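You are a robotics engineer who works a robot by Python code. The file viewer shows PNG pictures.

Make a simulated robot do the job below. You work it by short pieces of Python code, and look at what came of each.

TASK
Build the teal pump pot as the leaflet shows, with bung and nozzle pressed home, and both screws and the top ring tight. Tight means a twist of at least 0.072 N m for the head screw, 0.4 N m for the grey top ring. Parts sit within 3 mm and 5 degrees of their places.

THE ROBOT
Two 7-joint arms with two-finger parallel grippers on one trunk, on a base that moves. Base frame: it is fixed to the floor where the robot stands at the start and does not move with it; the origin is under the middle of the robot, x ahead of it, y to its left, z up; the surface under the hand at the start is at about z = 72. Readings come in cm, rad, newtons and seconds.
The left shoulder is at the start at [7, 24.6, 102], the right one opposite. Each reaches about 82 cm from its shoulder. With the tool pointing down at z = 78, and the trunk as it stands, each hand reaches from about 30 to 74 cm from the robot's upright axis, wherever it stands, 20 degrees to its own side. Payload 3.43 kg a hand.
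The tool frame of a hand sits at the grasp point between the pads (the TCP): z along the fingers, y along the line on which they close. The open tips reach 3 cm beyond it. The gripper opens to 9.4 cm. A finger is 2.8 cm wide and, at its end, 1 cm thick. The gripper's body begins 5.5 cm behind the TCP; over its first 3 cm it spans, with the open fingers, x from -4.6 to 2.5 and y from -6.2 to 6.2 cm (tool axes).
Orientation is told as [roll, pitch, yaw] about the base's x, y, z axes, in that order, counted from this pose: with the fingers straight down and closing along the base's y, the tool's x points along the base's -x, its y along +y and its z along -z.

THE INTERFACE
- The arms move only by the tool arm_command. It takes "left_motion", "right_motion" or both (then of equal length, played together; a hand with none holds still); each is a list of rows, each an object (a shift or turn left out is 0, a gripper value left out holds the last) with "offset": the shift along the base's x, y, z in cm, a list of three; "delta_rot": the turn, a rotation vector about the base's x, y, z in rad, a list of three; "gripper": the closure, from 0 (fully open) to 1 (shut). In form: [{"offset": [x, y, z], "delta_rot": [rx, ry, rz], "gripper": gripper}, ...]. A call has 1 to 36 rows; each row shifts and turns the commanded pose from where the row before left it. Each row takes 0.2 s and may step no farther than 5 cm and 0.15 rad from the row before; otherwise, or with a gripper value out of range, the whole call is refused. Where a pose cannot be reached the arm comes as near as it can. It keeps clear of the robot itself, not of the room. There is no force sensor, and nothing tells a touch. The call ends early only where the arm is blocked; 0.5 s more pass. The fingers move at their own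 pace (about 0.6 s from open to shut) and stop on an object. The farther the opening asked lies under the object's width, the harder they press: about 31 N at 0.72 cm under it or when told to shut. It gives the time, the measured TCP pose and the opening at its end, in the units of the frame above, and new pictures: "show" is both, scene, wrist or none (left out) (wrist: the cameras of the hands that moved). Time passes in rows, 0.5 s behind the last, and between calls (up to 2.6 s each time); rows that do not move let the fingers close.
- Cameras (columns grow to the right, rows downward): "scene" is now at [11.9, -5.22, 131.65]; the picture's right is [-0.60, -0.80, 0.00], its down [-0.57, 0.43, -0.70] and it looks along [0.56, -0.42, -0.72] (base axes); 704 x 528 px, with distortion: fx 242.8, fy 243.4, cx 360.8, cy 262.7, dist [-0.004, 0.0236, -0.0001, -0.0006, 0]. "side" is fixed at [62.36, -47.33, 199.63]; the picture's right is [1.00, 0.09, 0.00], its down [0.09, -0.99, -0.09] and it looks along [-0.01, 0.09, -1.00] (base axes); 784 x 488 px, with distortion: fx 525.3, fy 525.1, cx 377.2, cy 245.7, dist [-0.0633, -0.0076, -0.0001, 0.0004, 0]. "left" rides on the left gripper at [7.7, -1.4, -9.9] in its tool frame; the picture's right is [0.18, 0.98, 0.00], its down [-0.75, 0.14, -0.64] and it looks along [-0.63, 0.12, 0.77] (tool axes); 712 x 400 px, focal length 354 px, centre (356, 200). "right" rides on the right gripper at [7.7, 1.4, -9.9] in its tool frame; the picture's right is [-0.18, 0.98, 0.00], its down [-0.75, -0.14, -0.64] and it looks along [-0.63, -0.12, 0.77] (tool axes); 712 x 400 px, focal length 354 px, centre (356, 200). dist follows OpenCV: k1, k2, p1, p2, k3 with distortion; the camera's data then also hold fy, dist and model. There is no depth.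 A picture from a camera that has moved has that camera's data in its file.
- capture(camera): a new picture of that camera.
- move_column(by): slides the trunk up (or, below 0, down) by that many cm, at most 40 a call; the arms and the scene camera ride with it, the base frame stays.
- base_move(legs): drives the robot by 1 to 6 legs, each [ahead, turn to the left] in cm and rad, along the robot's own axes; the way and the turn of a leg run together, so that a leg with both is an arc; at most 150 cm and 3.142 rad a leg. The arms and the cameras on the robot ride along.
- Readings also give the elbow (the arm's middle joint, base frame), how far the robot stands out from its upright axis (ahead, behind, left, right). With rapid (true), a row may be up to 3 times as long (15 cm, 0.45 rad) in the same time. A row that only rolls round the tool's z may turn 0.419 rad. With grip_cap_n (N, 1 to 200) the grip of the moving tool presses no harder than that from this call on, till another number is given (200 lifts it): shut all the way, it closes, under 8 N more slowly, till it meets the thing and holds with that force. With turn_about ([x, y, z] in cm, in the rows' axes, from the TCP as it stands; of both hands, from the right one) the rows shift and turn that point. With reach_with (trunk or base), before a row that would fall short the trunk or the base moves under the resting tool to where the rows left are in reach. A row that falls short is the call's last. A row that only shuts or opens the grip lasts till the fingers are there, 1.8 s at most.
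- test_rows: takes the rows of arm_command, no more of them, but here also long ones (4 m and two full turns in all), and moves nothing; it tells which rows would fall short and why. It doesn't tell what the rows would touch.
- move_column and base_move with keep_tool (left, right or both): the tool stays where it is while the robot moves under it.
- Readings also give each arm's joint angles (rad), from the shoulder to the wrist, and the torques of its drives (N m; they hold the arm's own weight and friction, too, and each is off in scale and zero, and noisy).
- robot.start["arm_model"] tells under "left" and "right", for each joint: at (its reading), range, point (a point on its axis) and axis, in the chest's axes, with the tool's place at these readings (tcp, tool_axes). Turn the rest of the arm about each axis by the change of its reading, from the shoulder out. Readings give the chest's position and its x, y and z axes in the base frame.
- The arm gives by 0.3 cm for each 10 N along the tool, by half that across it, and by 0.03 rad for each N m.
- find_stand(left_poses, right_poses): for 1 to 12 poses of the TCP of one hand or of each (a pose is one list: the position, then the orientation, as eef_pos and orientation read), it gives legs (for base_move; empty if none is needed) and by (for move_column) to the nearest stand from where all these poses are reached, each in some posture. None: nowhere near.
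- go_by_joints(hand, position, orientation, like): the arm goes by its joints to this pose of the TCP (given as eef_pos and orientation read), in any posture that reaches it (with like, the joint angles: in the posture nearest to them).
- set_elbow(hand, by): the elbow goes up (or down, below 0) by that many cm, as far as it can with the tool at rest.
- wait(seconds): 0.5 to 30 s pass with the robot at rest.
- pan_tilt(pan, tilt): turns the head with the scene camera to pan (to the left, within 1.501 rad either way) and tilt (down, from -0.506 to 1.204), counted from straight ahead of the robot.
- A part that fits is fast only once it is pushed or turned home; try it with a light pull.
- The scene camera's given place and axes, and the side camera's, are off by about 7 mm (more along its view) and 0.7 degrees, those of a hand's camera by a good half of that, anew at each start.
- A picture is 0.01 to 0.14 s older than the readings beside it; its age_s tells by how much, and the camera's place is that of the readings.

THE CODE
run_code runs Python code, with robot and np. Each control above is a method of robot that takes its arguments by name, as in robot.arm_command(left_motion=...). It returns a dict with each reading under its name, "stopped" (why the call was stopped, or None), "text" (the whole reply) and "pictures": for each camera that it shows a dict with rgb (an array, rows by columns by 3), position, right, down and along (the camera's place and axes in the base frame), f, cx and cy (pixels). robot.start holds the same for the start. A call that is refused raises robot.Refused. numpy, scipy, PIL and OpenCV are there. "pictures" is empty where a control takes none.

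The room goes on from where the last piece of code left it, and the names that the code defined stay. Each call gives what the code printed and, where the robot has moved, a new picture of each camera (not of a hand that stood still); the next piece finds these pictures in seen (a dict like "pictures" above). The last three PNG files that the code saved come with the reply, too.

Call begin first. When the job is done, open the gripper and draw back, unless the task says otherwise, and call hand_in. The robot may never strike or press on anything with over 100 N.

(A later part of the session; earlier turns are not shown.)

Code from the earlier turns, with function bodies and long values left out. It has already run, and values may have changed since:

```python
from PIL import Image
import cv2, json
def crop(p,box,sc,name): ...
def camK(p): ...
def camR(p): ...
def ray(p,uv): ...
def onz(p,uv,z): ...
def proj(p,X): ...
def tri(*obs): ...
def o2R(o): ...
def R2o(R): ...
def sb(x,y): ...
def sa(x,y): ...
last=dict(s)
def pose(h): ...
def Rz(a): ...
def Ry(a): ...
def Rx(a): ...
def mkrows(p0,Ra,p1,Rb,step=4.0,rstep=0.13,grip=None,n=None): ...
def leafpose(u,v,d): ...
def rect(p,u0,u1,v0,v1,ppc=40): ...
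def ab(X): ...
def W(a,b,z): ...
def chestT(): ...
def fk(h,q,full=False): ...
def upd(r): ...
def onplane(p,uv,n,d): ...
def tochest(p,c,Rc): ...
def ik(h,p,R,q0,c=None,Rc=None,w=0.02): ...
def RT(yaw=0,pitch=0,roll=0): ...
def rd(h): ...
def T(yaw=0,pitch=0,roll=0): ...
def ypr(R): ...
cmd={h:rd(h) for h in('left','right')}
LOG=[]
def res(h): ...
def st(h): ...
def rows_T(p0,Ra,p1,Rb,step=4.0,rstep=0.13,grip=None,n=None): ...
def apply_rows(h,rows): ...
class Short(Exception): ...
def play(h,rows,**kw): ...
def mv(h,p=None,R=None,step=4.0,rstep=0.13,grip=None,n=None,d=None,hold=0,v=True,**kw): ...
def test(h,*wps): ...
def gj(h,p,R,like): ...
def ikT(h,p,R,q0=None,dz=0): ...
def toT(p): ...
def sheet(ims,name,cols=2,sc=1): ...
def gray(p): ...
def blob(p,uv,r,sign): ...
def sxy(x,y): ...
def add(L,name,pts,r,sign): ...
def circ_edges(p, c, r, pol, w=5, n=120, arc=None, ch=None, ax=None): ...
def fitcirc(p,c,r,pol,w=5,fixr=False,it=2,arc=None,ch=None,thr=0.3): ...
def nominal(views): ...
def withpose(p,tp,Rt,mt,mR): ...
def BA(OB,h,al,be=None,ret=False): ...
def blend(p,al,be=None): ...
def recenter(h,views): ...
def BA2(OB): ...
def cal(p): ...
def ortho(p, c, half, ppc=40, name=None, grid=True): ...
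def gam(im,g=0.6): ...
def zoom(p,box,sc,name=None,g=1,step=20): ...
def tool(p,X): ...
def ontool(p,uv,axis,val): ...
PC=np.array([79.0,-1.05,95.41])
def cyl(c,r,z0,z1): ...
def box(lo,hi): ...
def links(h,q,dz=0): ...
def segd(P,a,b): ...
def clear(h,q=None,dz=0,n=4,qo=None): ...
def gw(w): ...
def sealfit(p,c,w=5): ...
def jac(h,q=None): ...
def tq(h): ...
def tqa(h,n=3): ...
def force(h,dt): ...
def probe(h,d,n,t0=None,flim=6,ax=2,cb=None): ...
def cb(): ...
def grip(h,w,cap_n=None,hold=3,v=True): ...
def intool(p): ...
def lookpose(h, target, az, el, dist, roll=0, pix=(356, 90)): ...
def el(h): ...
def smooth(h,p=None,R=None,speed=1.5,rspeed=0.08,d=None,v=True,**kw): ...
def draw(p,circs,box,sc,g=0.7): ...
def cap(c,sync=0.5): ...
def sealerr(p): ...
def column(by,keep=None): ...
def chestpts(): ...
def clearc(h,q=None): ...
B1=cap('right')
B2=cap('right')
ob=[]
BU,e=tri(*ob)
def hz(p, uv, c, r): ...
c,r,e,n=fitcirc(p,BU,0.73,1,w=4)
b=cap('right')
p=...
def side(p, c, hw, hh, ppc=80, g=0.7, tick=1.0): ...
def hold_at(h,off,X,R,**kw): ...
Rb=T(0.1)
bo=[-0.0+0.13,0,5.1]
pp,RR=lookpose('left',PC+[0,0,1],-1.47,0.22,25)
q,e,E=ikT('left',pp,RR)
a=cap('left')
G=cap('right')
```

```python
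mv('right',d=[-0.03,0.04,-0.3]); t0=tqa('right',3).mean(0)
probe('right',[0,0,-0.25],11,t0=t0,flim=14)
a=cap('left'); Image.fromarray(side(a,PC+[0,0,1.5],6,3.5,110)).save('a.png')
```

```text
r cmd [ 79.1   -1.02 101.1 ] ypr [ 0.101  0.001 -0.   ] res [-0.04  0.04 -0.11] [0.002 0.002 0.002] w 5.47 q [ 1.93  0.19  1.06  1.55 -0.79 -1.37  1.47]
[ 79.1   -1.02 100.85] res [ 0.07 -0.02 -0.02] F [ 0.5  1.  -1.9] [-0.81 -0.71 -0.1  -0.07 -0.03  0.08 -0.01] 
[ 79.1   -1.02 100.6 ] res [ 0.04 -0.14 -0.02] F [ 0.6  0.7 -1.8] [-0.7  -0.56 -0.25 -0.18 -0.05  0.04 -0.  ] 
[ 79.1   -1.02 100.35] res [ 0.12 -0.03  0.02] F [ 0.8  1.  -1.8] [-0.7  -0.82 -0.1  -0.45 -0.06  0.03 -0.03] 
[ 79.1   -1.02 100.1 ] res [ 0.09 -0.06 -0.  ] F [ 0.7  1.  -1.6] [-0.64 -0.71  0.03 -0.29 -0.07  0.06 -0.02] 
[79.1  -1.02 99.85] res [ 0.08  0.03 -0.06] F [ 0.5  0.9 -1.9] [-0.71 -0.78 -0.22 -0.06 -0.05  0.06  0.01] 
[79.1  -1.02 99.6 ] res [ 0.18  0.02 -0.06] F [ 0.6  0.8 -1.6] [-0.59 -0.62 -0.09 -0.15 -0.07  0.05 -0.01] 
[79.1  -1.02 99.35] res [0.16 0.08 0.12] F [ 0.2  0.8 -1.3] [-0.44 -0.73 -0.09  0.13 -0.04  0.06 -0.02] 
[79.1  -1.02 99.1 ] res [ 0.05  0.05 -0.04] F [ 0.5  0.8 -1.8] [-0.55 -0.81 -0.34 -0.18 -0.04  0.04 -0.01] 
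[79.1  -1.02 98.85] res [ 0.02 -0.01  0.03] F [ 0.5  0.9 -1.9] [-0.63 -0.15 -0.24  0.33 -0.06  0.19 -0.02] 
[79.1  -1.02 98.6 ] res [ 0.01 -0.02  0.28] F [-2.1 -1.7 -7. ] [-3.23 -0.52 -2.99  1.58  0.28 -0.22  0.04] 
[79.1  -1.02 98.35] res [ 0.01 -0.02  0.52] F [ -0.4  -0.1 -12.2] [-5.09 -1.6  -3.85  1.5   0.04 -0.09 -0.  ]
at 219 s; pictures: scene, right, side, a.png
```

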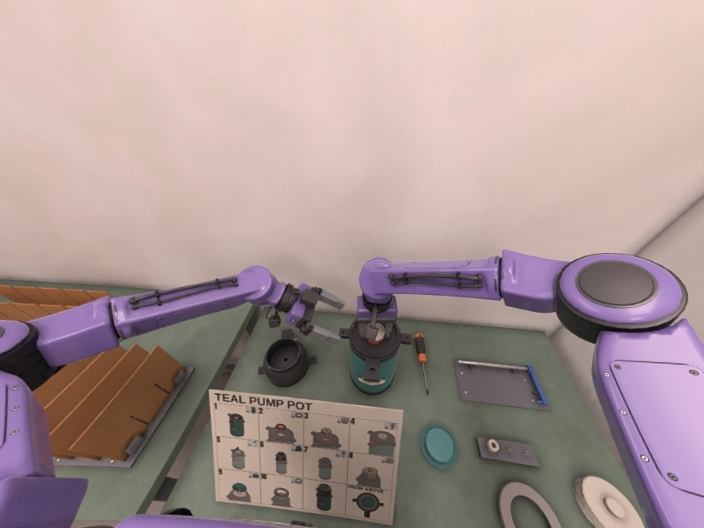

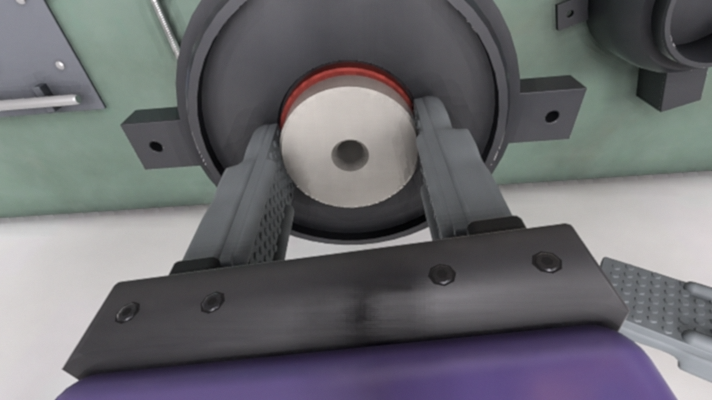

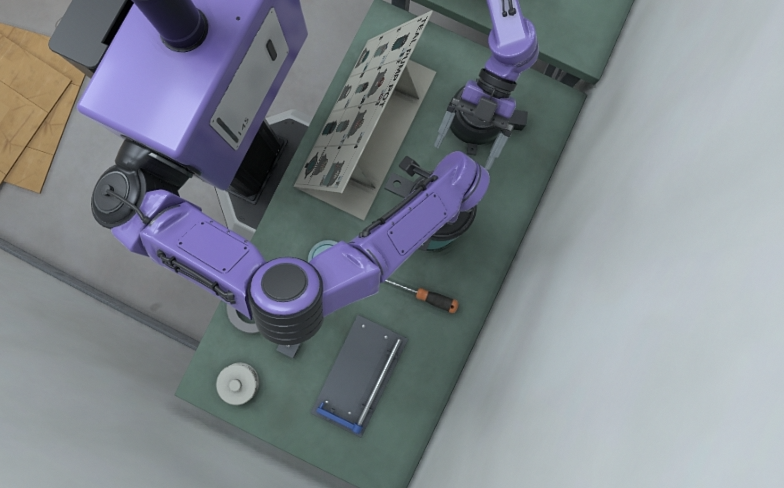

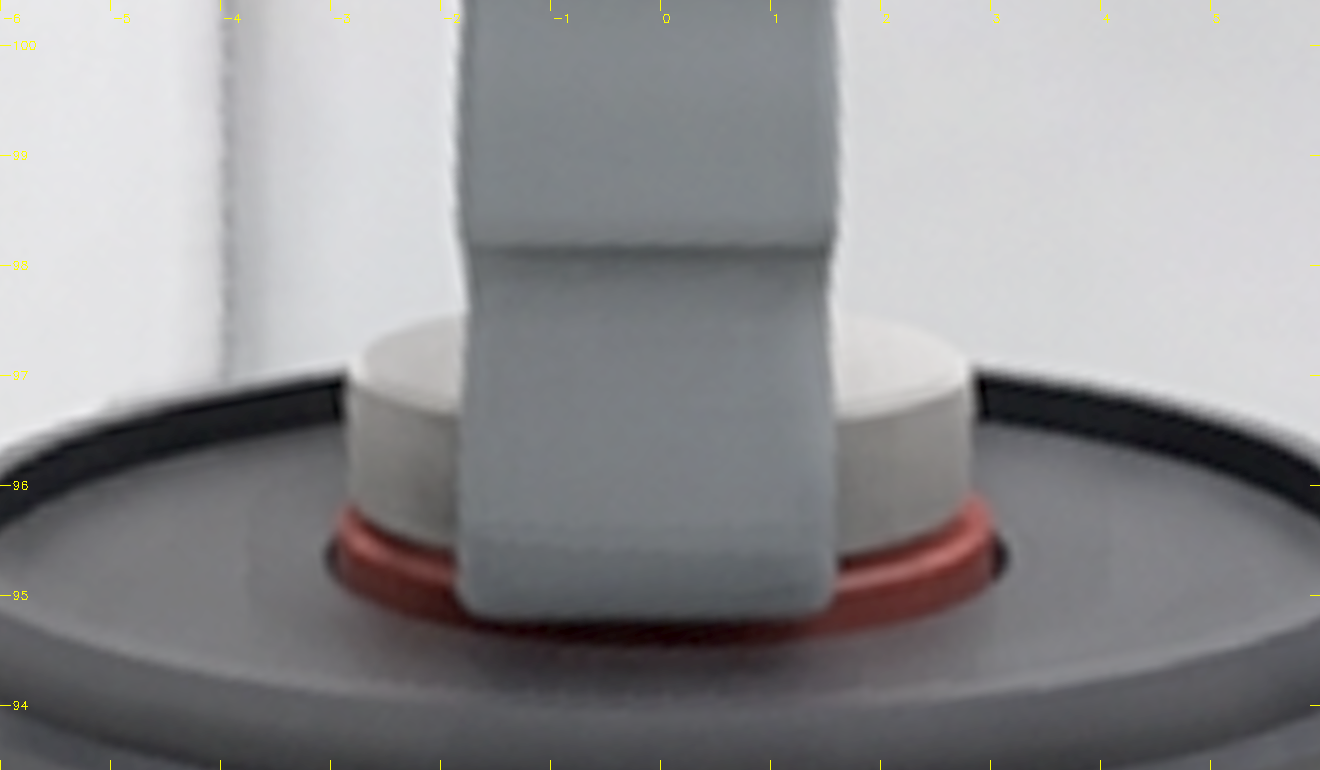

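```python
mv('right',d=[0,0,0.5],v=False); grip('right',7.5); mv('right',d=[0,0,3.5],step=1.5,v=False); grip('right',0,200,hold=3)
mv('right',[79.0,-1.05,100.5],T(0.1),step=1)
A0=cap('left'); t0=tqa('right',3).mean(0)
fr=[]
def cb():
    a=cap('left',0); fr.append(a); return ''
probe('right',[0,0,-0.25],9,t0=t0,flim=40,cb=cb)
sheet([side(a,PC+[0,0,1.2],4,2,90) for a in [A0,fr[2],fr[5],fr[-1]]],'a.png')
```

```text
r cmd [79.1  -1.02 98.85] ypr [ 0.101  0.001 -0.   ] res [ 0.24 -0.05  0.1 ] [-0.001  0.001  0.003] w 7.5 q [ 1.9   0.17  1.03  1.54 -0.82 -1.33  1.46]
r cmd [ 79.1   -1.02 102.35] ypr [ 0.101  0.001 -0.   ] res [-0.06 -0.05 -0.09] [-0.001  0.001  0.003] w 0.0 q [ 1.96  0.18  1.04  1.55 -0.74 -1.37  1.46]
r cmd [ 79.    -1.05 100.5 ] ypr [0.1 0.  0. ] res [ 0.18  0.1  -0.14] [-0.001  0.002  0.004] w 0.0 q [ 1.93  0.17  1.02  1.55 -0.79 -1.32  1.45]
[ 79.    -1.05 100.25] res [ 0.05  0.05 -0.09] F [ 0.6  0.7 -1.8] [-0.52 -0.62 -0.37 -0.08 -0.07  0.06 -0.  ] 
[ 79.    -1.05 100.  ] res [0.05 0.11 0.13] F [-0.6 -2.  -2.4] [-1.23  0.53 -1.49  0.33  0.05 -0.28 -0.05] 
[79.   -1.05 99.75] res [0.05 0.11 0.38] F [ 0.8  0.4 -9.6] [-3.89 -1.01 -2.68  0.8  -0.11 -0.   -0.05] 
[79.   -1.05 99.5 ] res [0.04 0.11 0.63] F [  0.6  -0.7 -15.7] [-6.4  -1.39 -5.02  1.47 -0.1  -0.18 -0.06] 
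[79.   -1.05 99.25] res [0.03 0.11 0.88] F [  0.2  -1.1 -19.7] [-7.78 -1.28 -6.67  2.9  -0.13 -0.08  0.05] 
[79.   -1.05 99.  ] res [0.03 0.1  1.13] F [ -0.5  -0.6 -25.8] [-10.62  -2.67  -8.29   3.35   0.1   -0.14  -0.03] 
[79.   -1.05 98.75] res [0.03 0.1  1.38] F [  1.1   0.7 -31.1] [-12.32  -3.21  -9.56   3.73  -0.11   0.1   -0.08] 
time_s: 228.7
left_eef_pos: [76.84, -18.0, 102.7]
left_orientation: [-0.016, -0.964, -1.883]
left_grip_width: 9.35
left_joint angles: [1.634, 1.056, 1.189, 1.864, -0.419, -0.817, -1.117]
left_joint torques: [13.75, -0.73, 8.43, -0.59, 0.37, 0.33, 0.04]
left_elbow: [67.14, 24.72, 124.23]
right_eef_pos: [73.51, -29.02, 100.13]
right_orientation: [0.003, -0.006, -0.264]
right_grip_width: 0.0
right_joint angles: [1.925, 0.161, 1.005, 1.541, -0.798, -1.302, 1.442]
right_joint torques: [1.39, -1.15, -4.05, 1.35, -0.07, 0.23, -0.16]
right_elbow: [50.93, -49.5, 132.79]
right joints allow a turn about the tool's z of: [2.094, -4.712]
trunk travel left (down, up): [-82.5, 1.5]
robot x, y, heading: [27.9, -11.81, -0.364]
stands out: [54.1, 27.2, 55.9, 33.9]
chest position: [27.58, -11.89, 124.21]
chest axes: [[0.9338, -0.3578, 0.003], [0.3578, 0.9338, -0.0002], [-0.0027, 0.0012, 1.0]]
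head pan, tilt: [0.098, 0.75]
r cmd [79.   -1.05 98.5 ] ypr [0.1 0.  0. ] res [0.03 0.1  1.63] [ 0.004 -0.006  0.   ] w 0.0 q [ 1.92  0.16  1.    1.54 -0.8  -1.3   1.44]
Traceback (most recent call last):
  File "code38", line 8, in <module>
    probe('right',[0,0,-0.25],9,t0=t0,flim=40,cb=cb)
    ~~~~~^^^^^^^^^^^^^^^^^^^^^^^^^^^^^^^^^^^^^^^^^^^
  File "code21", line 18, in probe
    mv(h,d=d,v=False); F=force(h,tq(h)-t0)
    ~~^^^^^^^^^^^^^^^
  File "code11", line 34, in mv
    r=play(h,rows_T(p0,Ra,p,R,step,rstep,grip,n)+[{'offset':[0,0,0]}]*hold,**kw)
  File "code11", line 27, in play
    print(r['text']); st(h); cmd[h]=rd(h); raise Short(h)
                                           ^^^^^^^^^^^^^^
Short: right
at 229 s; pictures: scene, right, side
```

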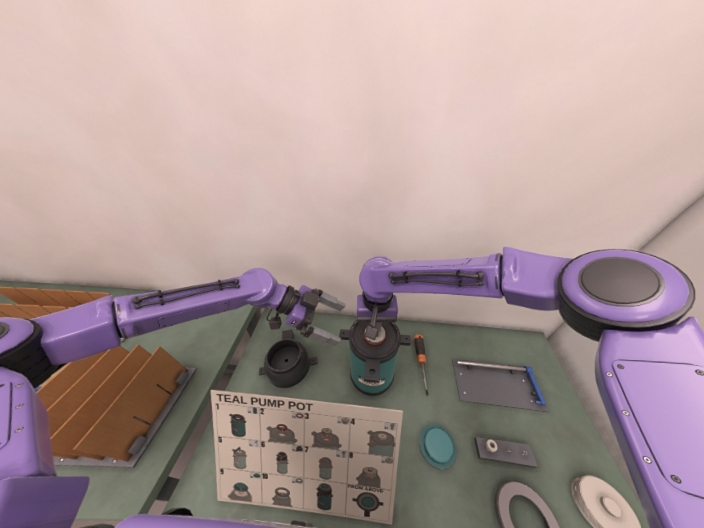

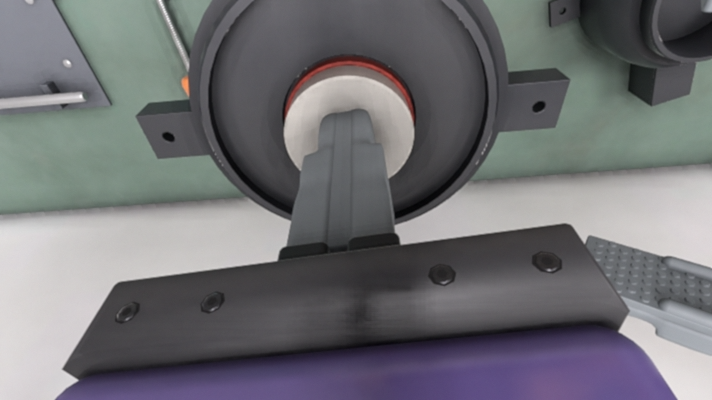

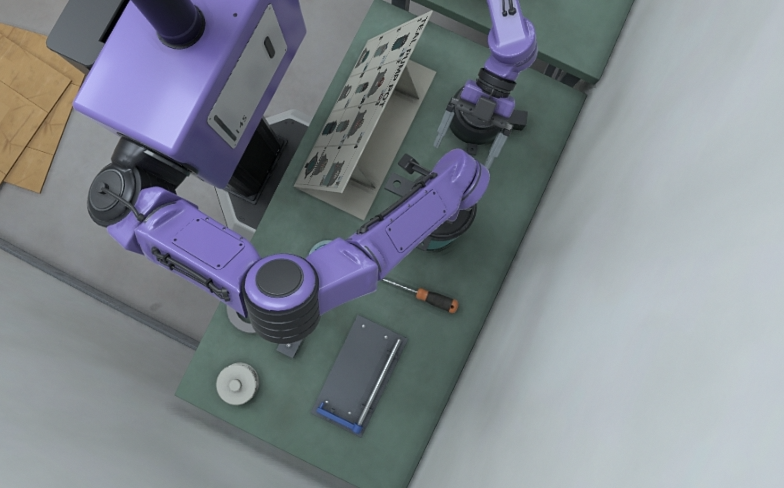

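```python
TOL={'v':1.5}
def play(h,rows,**kw):
    for i in range(0,len(rows),36):
        rr=rows[i:i+36]
        r=upd(robot.arm_command(**{h+'_motion':rr},show='none',**kw)); apply_rows(h,rr)
        e=res(h); LOG.append((h,cmd[h],rd(h),last[h+'_joint angles'],last[h+'_joint torques'],last[h+'_grip_width']))
        if r.get('stopped') or np.linalg.norm(e[0])>TOL['v'] or np.linalg.norm(e[1])>0.08:
            print(r['text']); st(h); cmd[h]=rd(h); raise Short(h)
    return r
cmd['right']=(np.array([79,-1.05,98.5]),T(0.1))
mv('right',d=[0,0,3.5],step=1); cap('right')
pp,RR=lookpose('left',PC+[0,0,0.5],-1.47,0.12,21); 
mv('right',[79,-6,106]); print(clear('left',ikT('left',pp,RR)[0])); mv('left',pp,RR); a=cap('left')
sheet([side(A0,PC+[0,0,1.0],4,1.5,160,tick=.5),side(fr[-1],PC+[0,0,1.0],4,1.5,160,tick=.5),side(a,PC+[0,0,1.0],4,1.5,160,tick=.5)],'a.png',1)
```

```text
r cmd [ 79.    -1.05 102.  ] ypr [0.1 0.  0. ] res [0.08 0.08 0.03] [0.002 0.001 0.002] w 0.0 q [ 1.96  0.18  1.03  1.56 -0.77 -1.34  1.46]
r cmd [ 79.  -6. 106.] ypr [ 0.101 -0.     0.001] res [-0.07  0.07 -0.15] [ 0.001 -0.     0.001] w 0.0 q [ 2.06  0.34  1.02  1.68 -0.72 -1.4   1.42]
[(7.7, 'rail', 'pot'), (9.1, 'hand', 'pot'), (9.6, 'fing', 'o_fing'), (10.1, 'conn', 'pot')]
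l cmd [ 78.74   7.12 100.5 ] ypr [-1.522 -1.06  -0.016] res [0.13 0.02 0.06] [ 0.005 -0.001  0.002] w 9.35 q [ 1.49  0.97  1.25  1.81 -0.34 -0.73 -1.28]
at 232 s; pictures: scene, right, left, side, a.png
```

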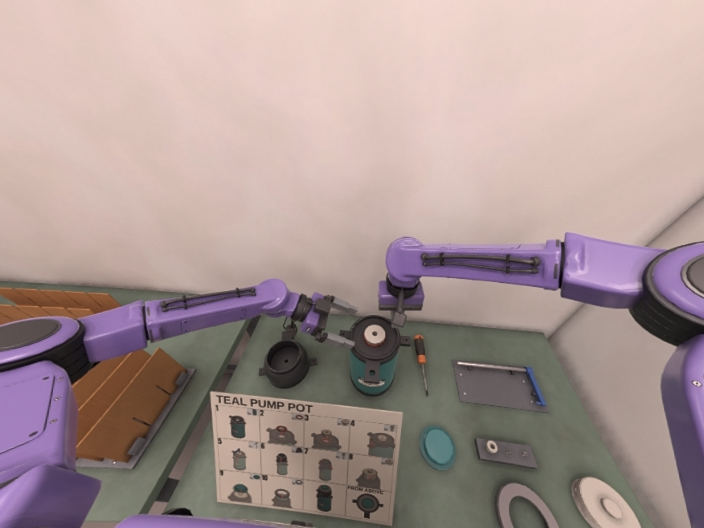

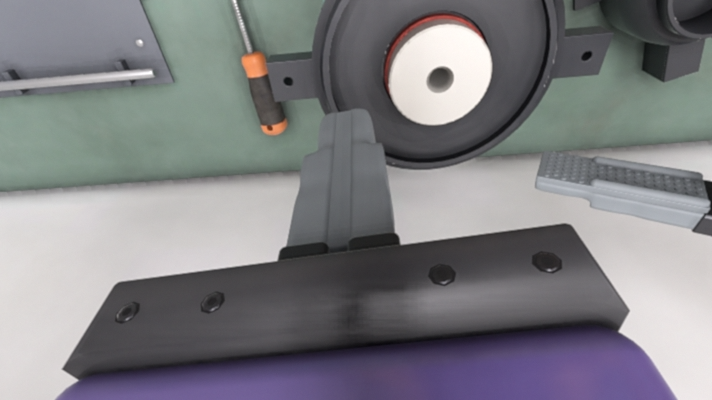

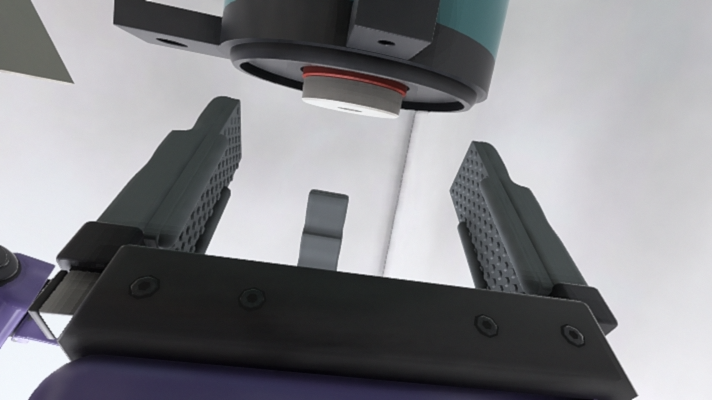

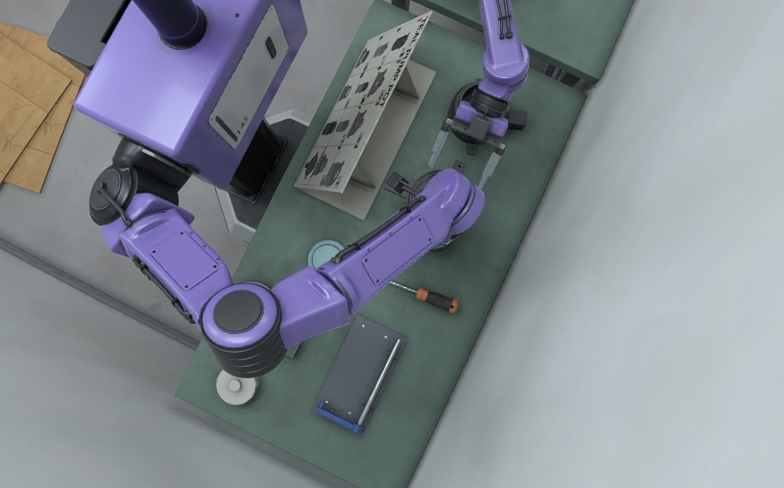

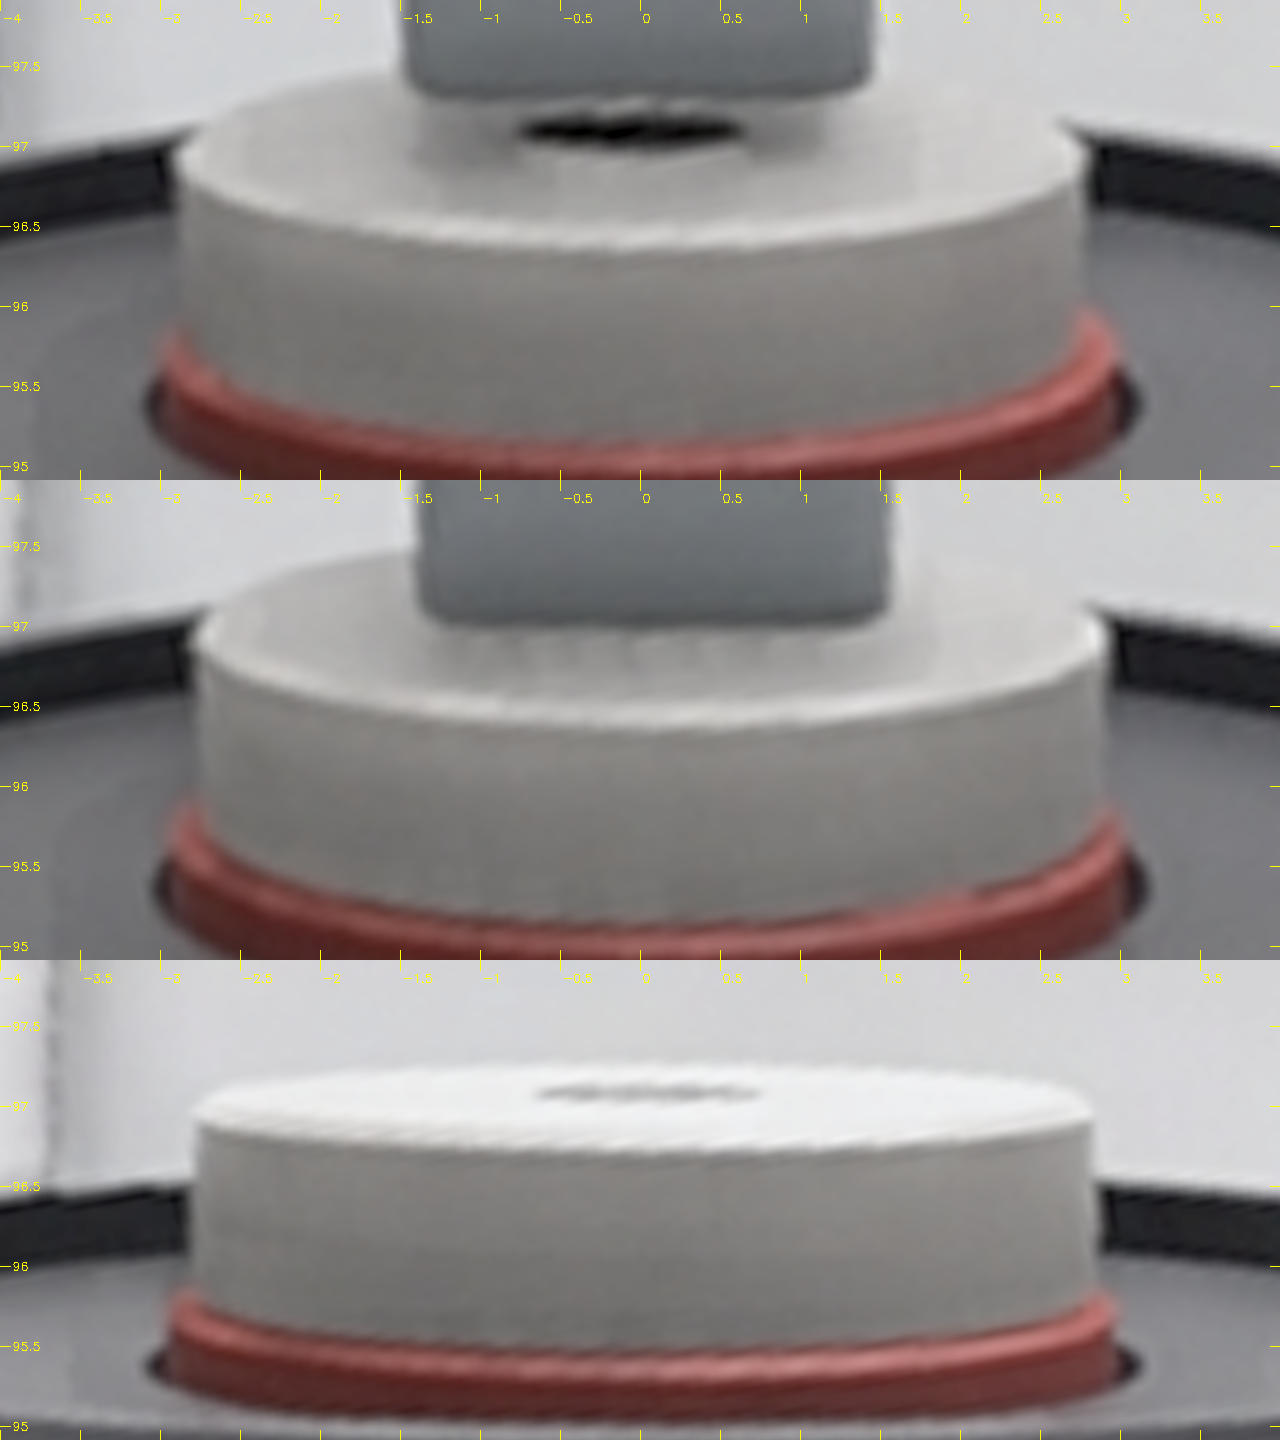

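```python
pp,RR=lookpose('left',PC+[0,0,1],-1.47,0.18,25); mv('left',pp,RR)
mv('right',[79,-1.05,103],T(0.1),grip=gw(7.5)); cap('right'); mv('right',[79,-1.05,98.95],T(0.1),step=1.2)
mv('right',d=[0,0,0.1],v=False); t0=tqa('right',2).mean(0)
grip('right',0,10,hold=5); fr=[cap('left')]
for i in range(4):
    mv('right',d=[0,0,0.12],v=False); print(np.round(res('right')[0],2),np.round(force('right',tq('right')-t0),1),last['right_grip_width']); fr.append(cap('left',0))
sheet([side(a,PC+[0,0,0.8],4,1.5,160,tick=.5) for a in [fr[0],fr[-1]]],'a.png',1)
mv('right',d=[0,0,-0.48]); grip('right',7.5)
```

```text
l cmd [ 78.37  10.75 102.2 ] ypr [-1.517 -1.    -0.022] res [-0.12  0.24 -0.18] [0.    0.008 0.002] w 9.35 q [ 1.59  1.07  1.2   1.86 -0.37 -0.82 -1.19]
r cmd [ 79.    -1.05 103.  ] ypr [0.1 0.  0. ] res [ 0.03  0.08 -0.07] [-0.     0.002  0.004] w 7.51 q [ 1.96  0.18  1.03  1.56 -0.75 -1.35  1.46]
r cmd [79.   -1.05 98.95] ypr [0.1 0.  0. ] res [ 0.04  0.11 -0.02] [-0.     0.001  0.004] w 7.51 q [ 1.9   0.15  0.98  1.54 -0.82 -1.26  1.44]
r cmd [79.   -1.05 99.05] ypr [0.1 0.  0. ] res [-0.11 -0.01  0.02] [ 0.002  0.    -0.004] w 5.55 q [ 1.9   0.16  0.99  1.54 -0.82 -1.28  1.45]
[-0.11 -0.01 -0.1 ] [ 0.9 -0.2  7.2] 5.55
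[-0.09 -0.02 -0.22] [ 1.2  0.3 10. ] 5.55
[ 0.13  0.02 -0.29] [ 0.1  0.5 10.2] 5.55
[ 0.03 -0.17 -0.27] [-0.2 -0.2 11.4] 5.55
r cmd [79.   -1.05 99.05] ypr [0.1 0.  0. ] res [ 0.   -0.07  0.17] [ 0.002 -0.001 -0.006] w 5.55 q [ 1.91  0.16  0.99  1.54 -0.82 -1.27  1.45]
r cmd [79.   -1.05 99.05] ypr [0.1 0.  0. ] res [-0.06  0.01  0.06] [ 0.002 -0.001 -0.006] w 7.52 q [ 1.91  0.16  0.99  1.55 -0.82 -1.27  1.45]
at 243 s; pictures: scene, right, left, side, a.png
```

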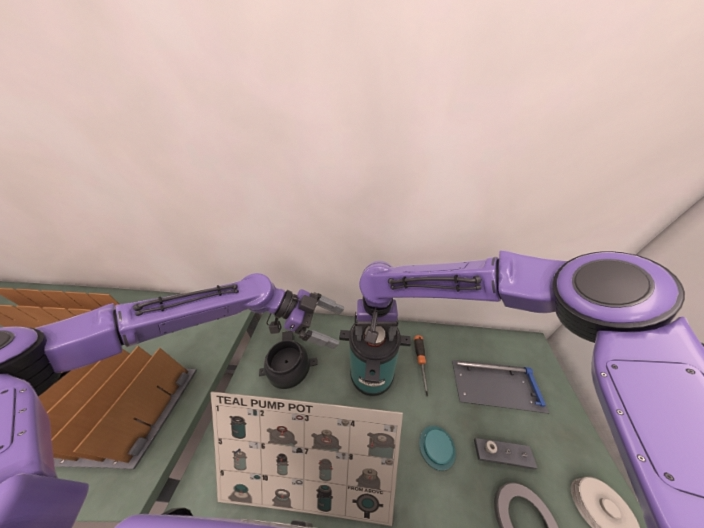

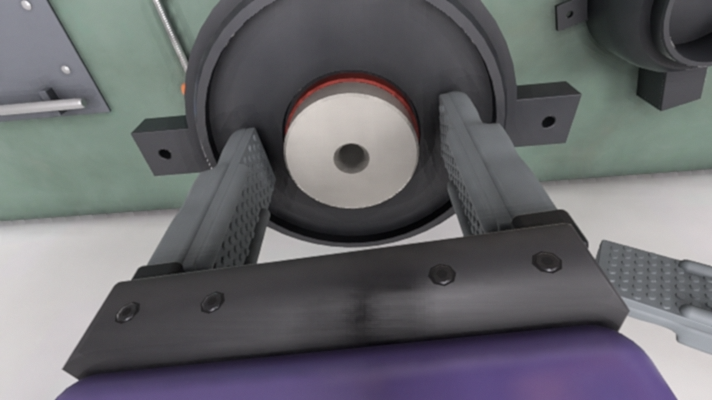

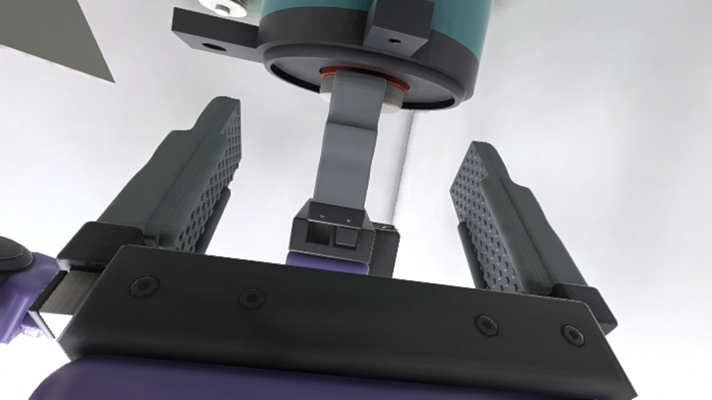

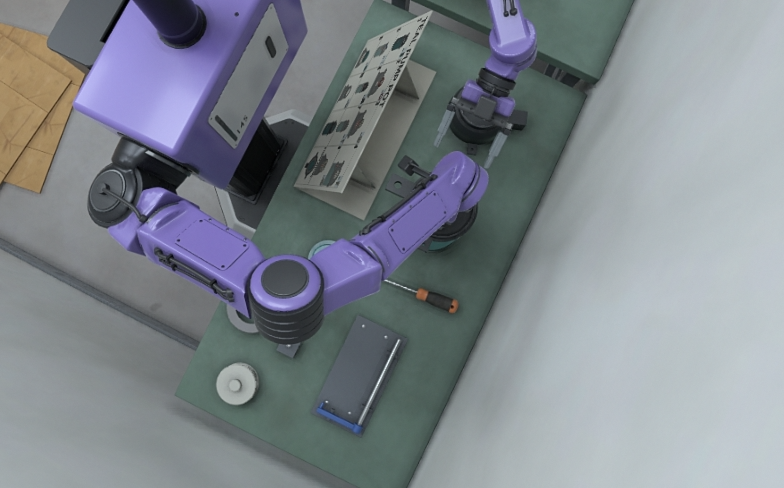

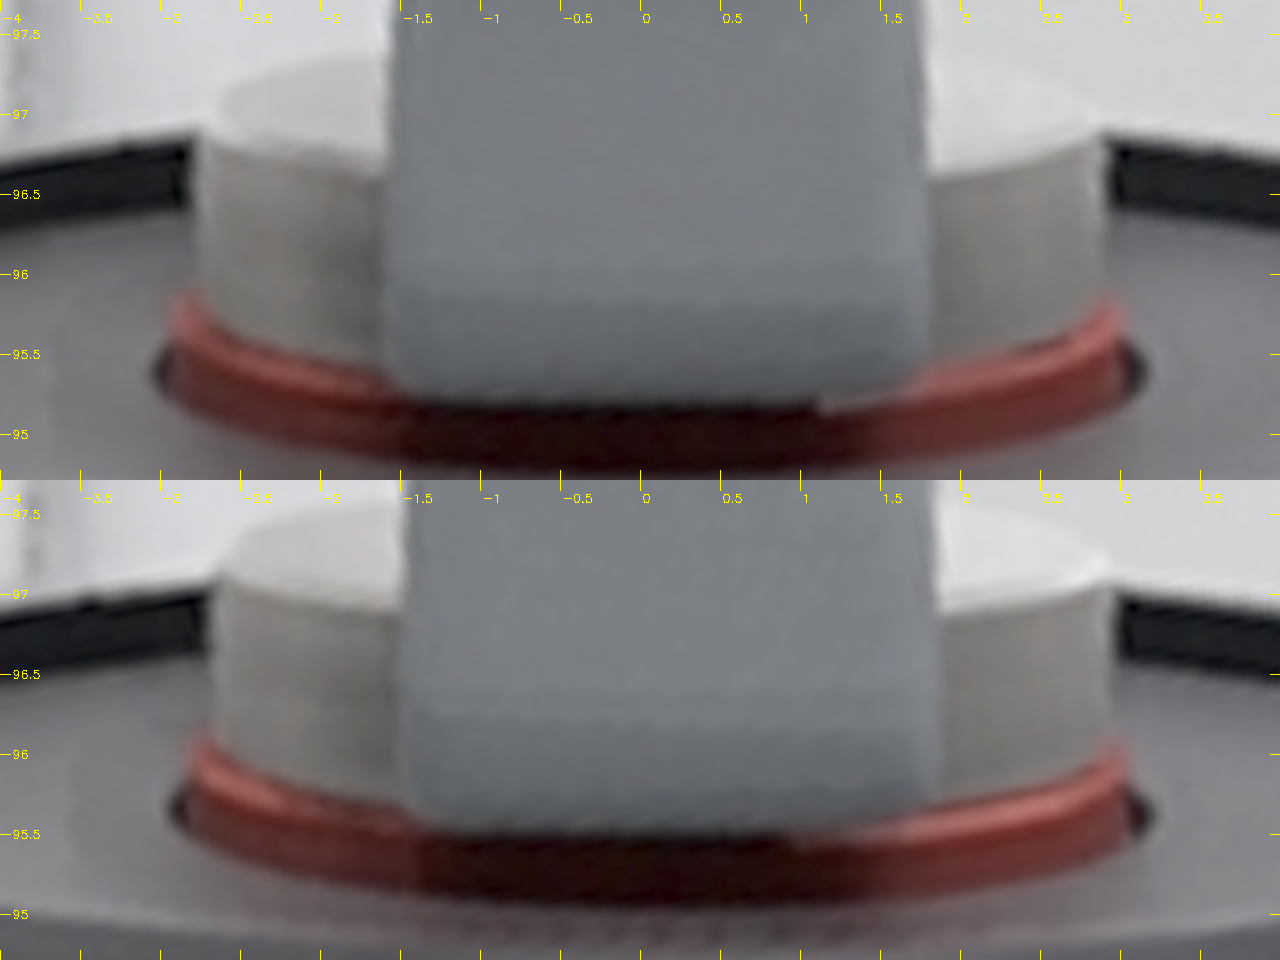

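```python
mv('right',d=[0,0,5],step=2,grip=0,v=False); p=cap('right')
def potfit(p):
    out={}
    for n,X in(('hR',PC+[0,-8.7,0]),('hL',PC+[0,8.7,0])):
        try: out[n]=onz(p,blob(p,proj(p,X),8,-1),PC[2])
        except Exception as e: pass
    return out
print(potfit(p),fitcirc(p,[79,-1.05,97.1],0.73,1))
mv('right',[76,-26,104],T(0.2))
pp,RR=lookpose('right',[61.6,-37.5,75.5],np.pi,0.3,22); print(pp,ypr(RR)); q,e,E=ikT('right',pp,RR); print(q,e,E,clear('right',q))
pp,RR=lookpose('right',[61.6,-37.5,75.5],0,0.45,20); print(pp,ypr(RR)); q,e,E=ikT('right',pp,RR); print(q,e,E,clear('right',q),clearc('right',q))
print(test('right',([68,-36,88],T(0.1)),(pp,RR)))
```

```text
{'hR': array([79.301, -9.72 , 95.41 ]), 'hL': array([79.27 ,  7.696, 95.41 ])} (array([79.299, -1.026, 97.1  ]), np.float64(0.733837207514377), np.float64(0.0035017729130582542), 120)
r cmd [ 76. -26. 104.] ypr [0.2 0.  0. ] res [-0.24 -0.11  0.15] [ 0.001 -0.002  0.007] w 9.4 q [ 2.19  0.97  0.81  2.02 -0.94 -1.46  1.09]
[ 69.656 -36.741  81.265] [-3.105 -0.881  0.029]
[ 1.11   0.703  1.326  1.02  -0.579 -2.228 -2.08 ] 0.00012231361705680518 [ 58.321 -42.638 113.505] [(6.9, 'cam', 'table'), (11.2, 'wrist', 'wall'), (11.5, 'rail', 'table'), (12.3, 'hand', 'table')]
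[ 56.297 -38.259  81.534] [ 0.032 -0.731  0.036]
[ 1.909  2.546  0.294  2.245 -2.705 -0.387  0.408] 0.0001477194404475609 [ 15.968 -43.002 114.308] [(9.4, 'cam', 'table'), (12.6, 'rail', 'table'), (13.7, 'hand', 'table'), (15.3, 'conn', 'table')] []
every row is in reach
at 246 s; pictures: scene, right, side
```

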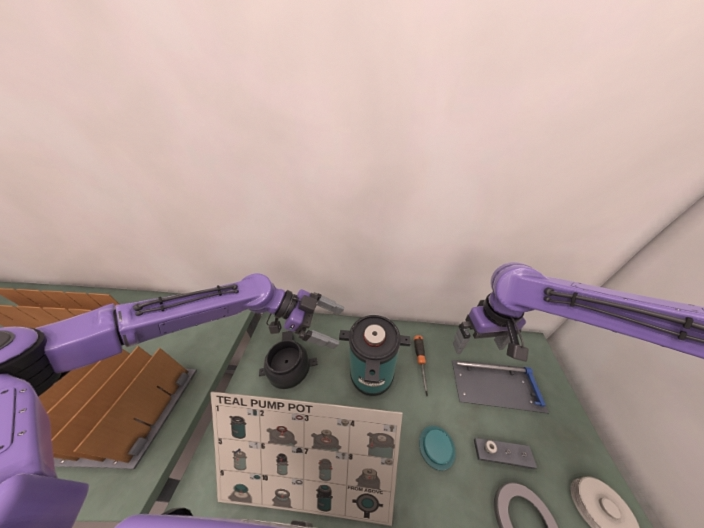

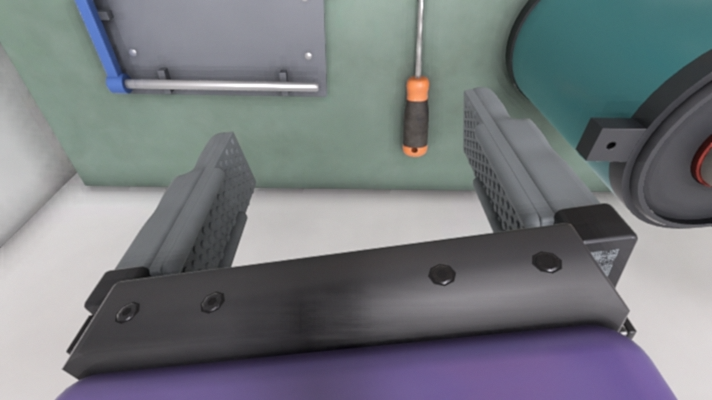

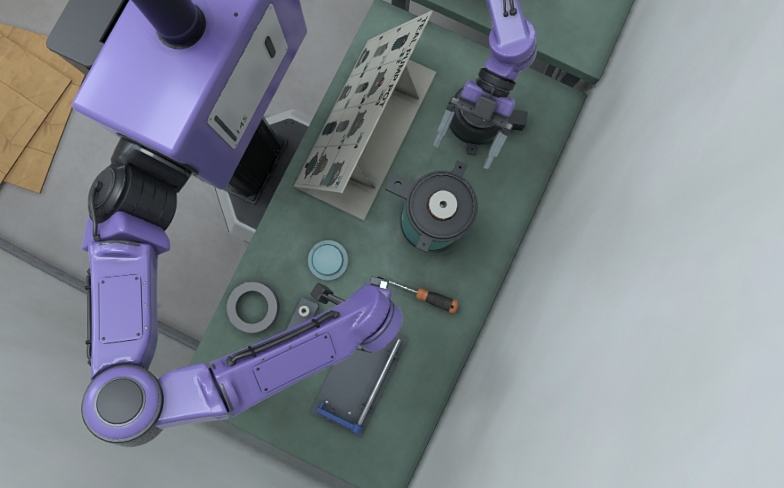

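```python
PC=np.array([79.29,-1.02,95.41])
mv('right',[70,-38,90],T(1.4))
pp,RR=lookpose('right',[61.6,-37.5,75.2],2.4,0.35,20); q,e,E=ikT('right',pp,RR); print(pp,q,e,E,clear('right',q))
mv('right',pp+[0,0,3],RR); mv('right',pp,RR); N1=cap('right')
mv('right',[64,-36,86],T(1.2)); mv('right',[61.6,-34.5,82],T(0.0)); N2=cap('right')
sheet([side(N1,[61.625,-33.577,75.3],2.5,2.5,140,tick=.5),side(N1,[61.625,-38.544,74.3],2.5,2.5,140,tick=.5)],'a.png')
zoom(N2,(200,40,440,170),6,'b.png',g=0.8);
```

```text
r cmd [ 70. -38.  90.] ypr [1.4 0.  0. ] res [-0.17 -0.14 -0.07] [0.003 0.    0.004] w 9.4 q [ 1.93  1.37  0.69  2.03 -1.4  -1.26 -0.38]
[ 66.447 -40.911  80.675] [ 1.17   0.998  1.142  1.112 -0.322 -1.78  -2.046] 0.00011198430058260841 [ 53.236 -48.962 116.701] [(7.1, 'cam', 'table'), (11.2, 'rail', 'table'), (12.1, 'hand', 'table'), (14.1, 'conn', 'table')]
r cmd [ 66.45 -40.91  83.67] ypr [ 2.435 -0.831  0.031] res [-0.27 -0.18 -0.01] [ 0.007 -0.003  0.001] w 9.4 q [ 1.46  1.03  0.81  1.25 -0.21 -1.72 -2.09]
r cmd [ 66.45 -40.91  80.67] ypr [ 2.435 -0.831  0.031] res [-0.31 -0.11 -0.05] [0.005 0.    0.001] w 9.4 q [ 1.36  0.96  0.82  1.14 -0.18 -1.68 -2.16]
r cmd [ 64. -36.  86.] ypr [1.2 0.  0. ] res [ 0.11 -0.04 -0.03] [-0.001 -0.004 -0.001] w 9.4 q [ 2.02  1.42  0.46  2.18 -1.63 -1.16 -0.05]
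r cmd [ 61.6 -34.5  82. ] ypr [-0.  0.  0.] res [ 0.01 -0.05 -0.1 ] [-0.    -0.    -0.002] w 9.4 q [ 1.87  1.31  0.44  2.18 -1.8  -1.    1.27]
at 258 s; pictures: scene, right, side, a.png, b.png
```

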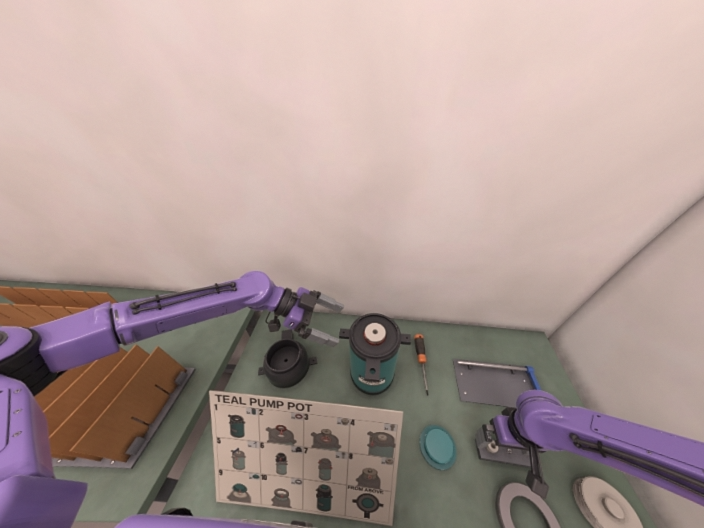

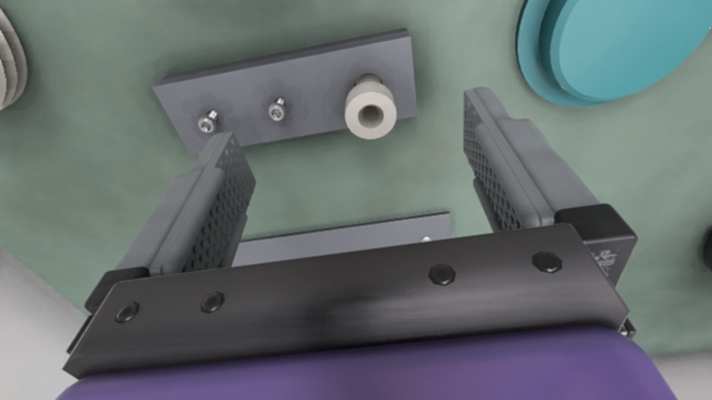

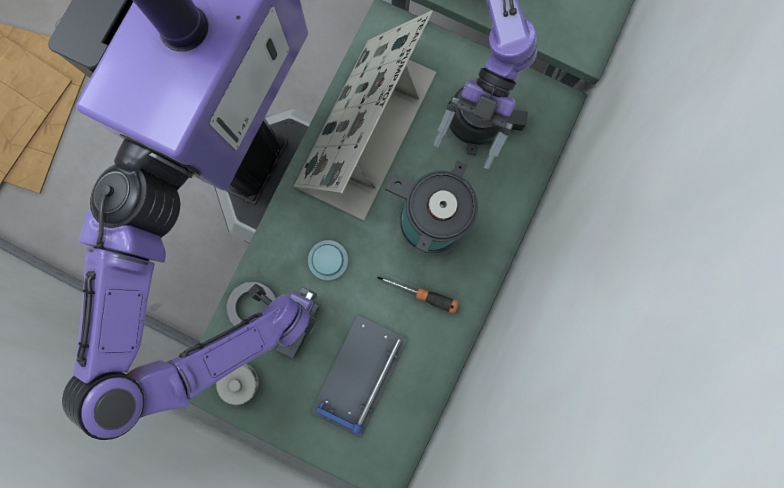

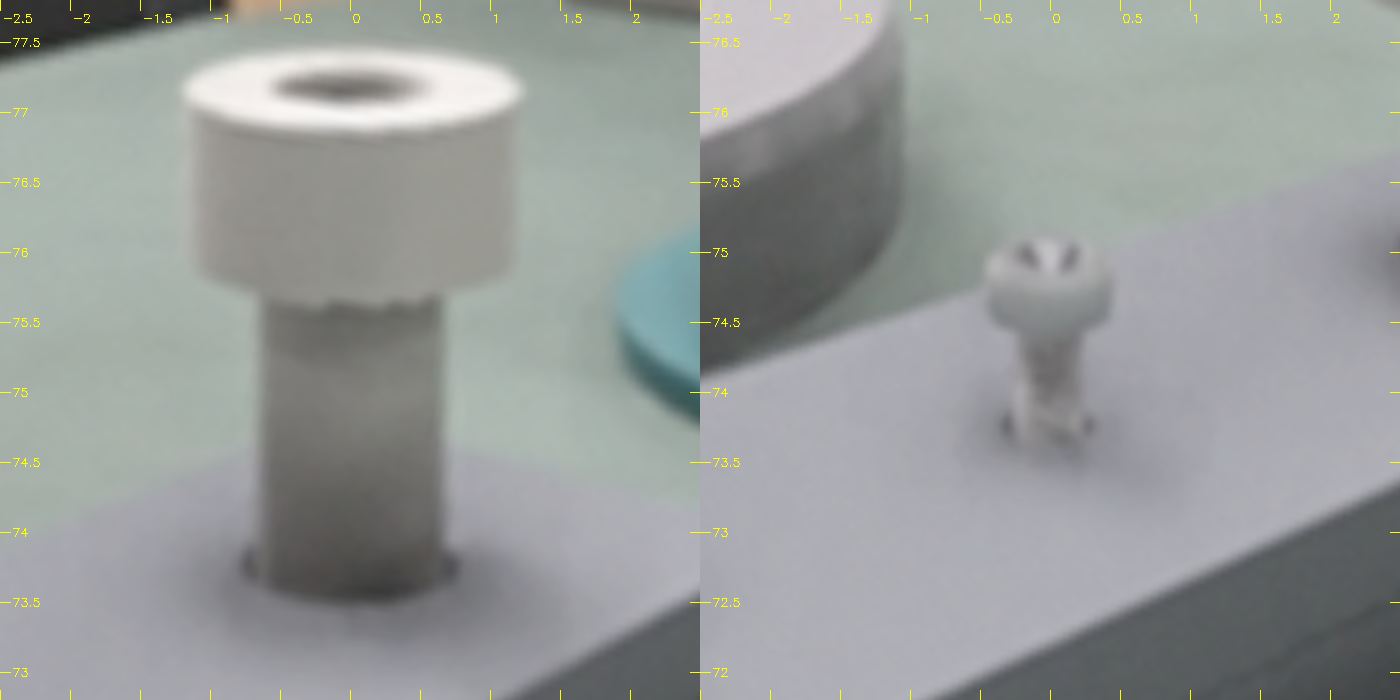

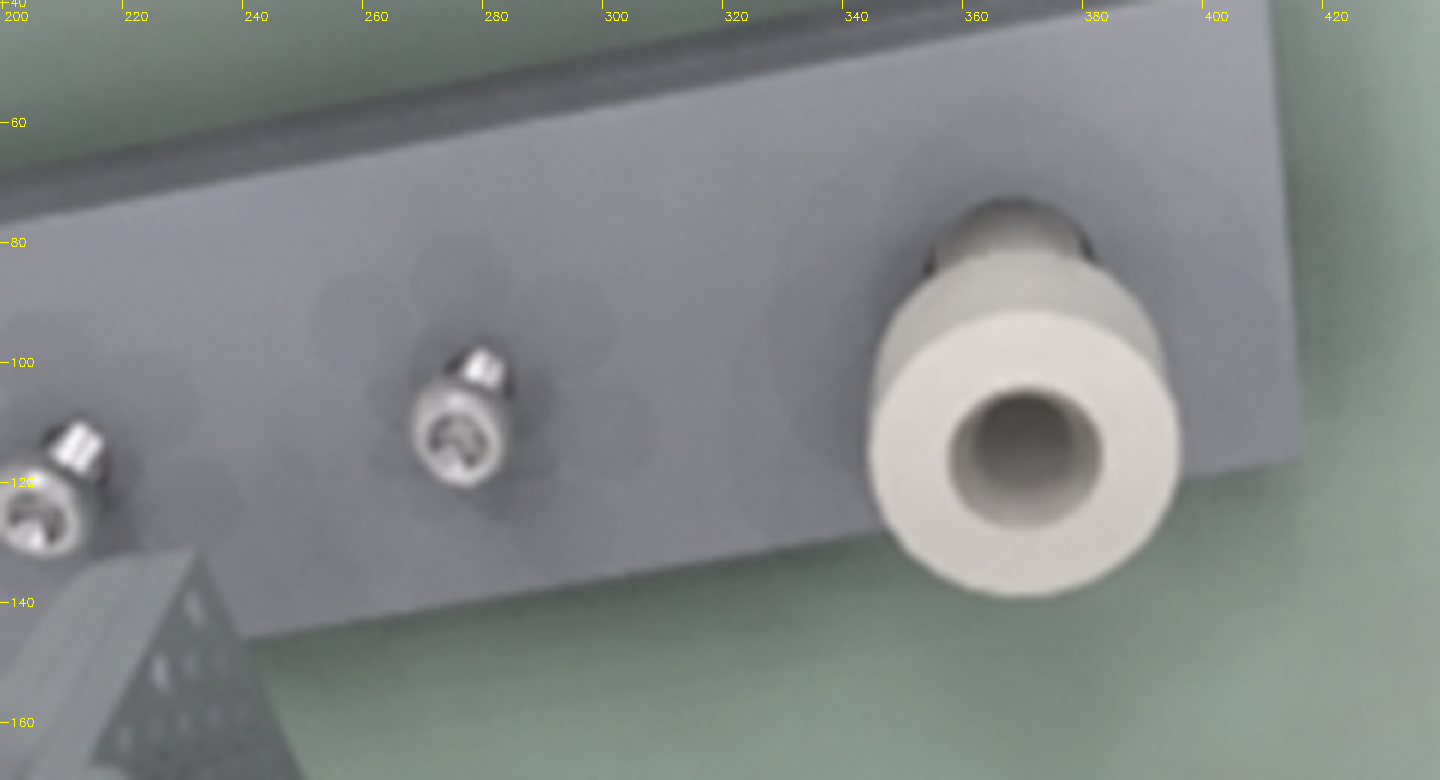

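```python
NZ=np.array([61.625,-33.577,77.18]); print(fitcirc(N2,NZ,0.58,1,w=4),fitcirc(N2,NZ,1.17,-1,w=4))
mv('right',[61.6,-33.6,81],T(0),grip=gw(4.2)); p=cap('right'); c,r,e,n=fitcirc(p,NZ,0.58,1,w=4); print(c,r,e,p['tp'])
mv('right',d=[c[0]-p['tp'][0],c[1]-p['tp'][1],78.8-p['tp'][2]],step=0.8); p=cap('right'); c,r,e,n=fitcirc(p,NZ,0.58,1,w=4); print(c,r,e,p['tp'])
grip('right',0,16,hold=5); a=cap('right',0); t0=tq('right')
smooth('right',d=[0,0,4],speed=0.6); b=cap('right')
for p in(a,b): print(fitcirc(intool(p),[0,0,-1.62],0.58,1,w=5),fitcirc(intool(p),[0,0,-1.62],1.17,-1,w=5))
```

```text
(array([ 61.616, -33.543,  77.18 ]), np.float64(0.5957170395109984), np.float64(0.004957018257185641), 120) (array([ 61.611, -33.545,  77.18 ]), np.float64(1.2024136455228958), np.float64(0.004420736024512539), 120)
r cmd [ 61.6 -33.6  81. ] ypr [-0.  0.  0.] res [-0.04  0.06 -0.04] [-0.002  0.001 -0.001] w 7.58 q [ 1.82  1.23  0.46  2.16 -1.83 -0.96  1.34]
[ 61.646 -33.629  77.18 ] 0.5977113737788651 0.004568348204036621 [ 61.579 -33.58   80.98 ]
r cmd [ 61.65 -33.64  78.81] ypr [-0.001  0.001 -0.001] res [-0.06  0.01  0.  ] [-0.003  0.002 -0.   ] w 5.7 q [ 1.74  1.16  0.47  2.1  -1.88 -0.88  1.36]
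[ 61.637 -33.52   77.18 ] 0.5983851258963153 0.007295556808646131 [ 61.61  -33.589  78.825]
r cmd [ 61.63 -33.61  78.82] ypr [-0.001  0.002 -0.002] res [-0.02 -0.02  0.02] [-0.002  0.001  0.   ] w 2.24 q [ 1.74  1.16  0.47  2.1  -1.88 -0.88  1.36]
r cmd [ 61.63 -33.61  82.82] ypr [-0.001  0.002 -0.002] res [-0.05  0.   -0.12] [ 0.     0.004 -0.004] w 2.24 q [ 1.91  1.29  0.42  2.2  -1.78 -1.02  1.31]
(array([-0.027, -0.014, -1.62 ]), np.float64(0.5893314291763625), np.float64(0.008392361271247206), 104) (array([-0.024,  0.   , -1.62 ]), np.float64(1.1998903768901827), np.float64(0.008111579605173613), 65)
(array([-0.017, -0.01 , -1.62 ]), np.float64(0.599393503764221), np.float64(0.004723625201891457), 98) (array([-0.035, -0.003, -1.62 ]), np.float64(1.191991887069222), np.float64(0.012908515386932717), 40)
at 266 s; pictures: scene, right, side
```

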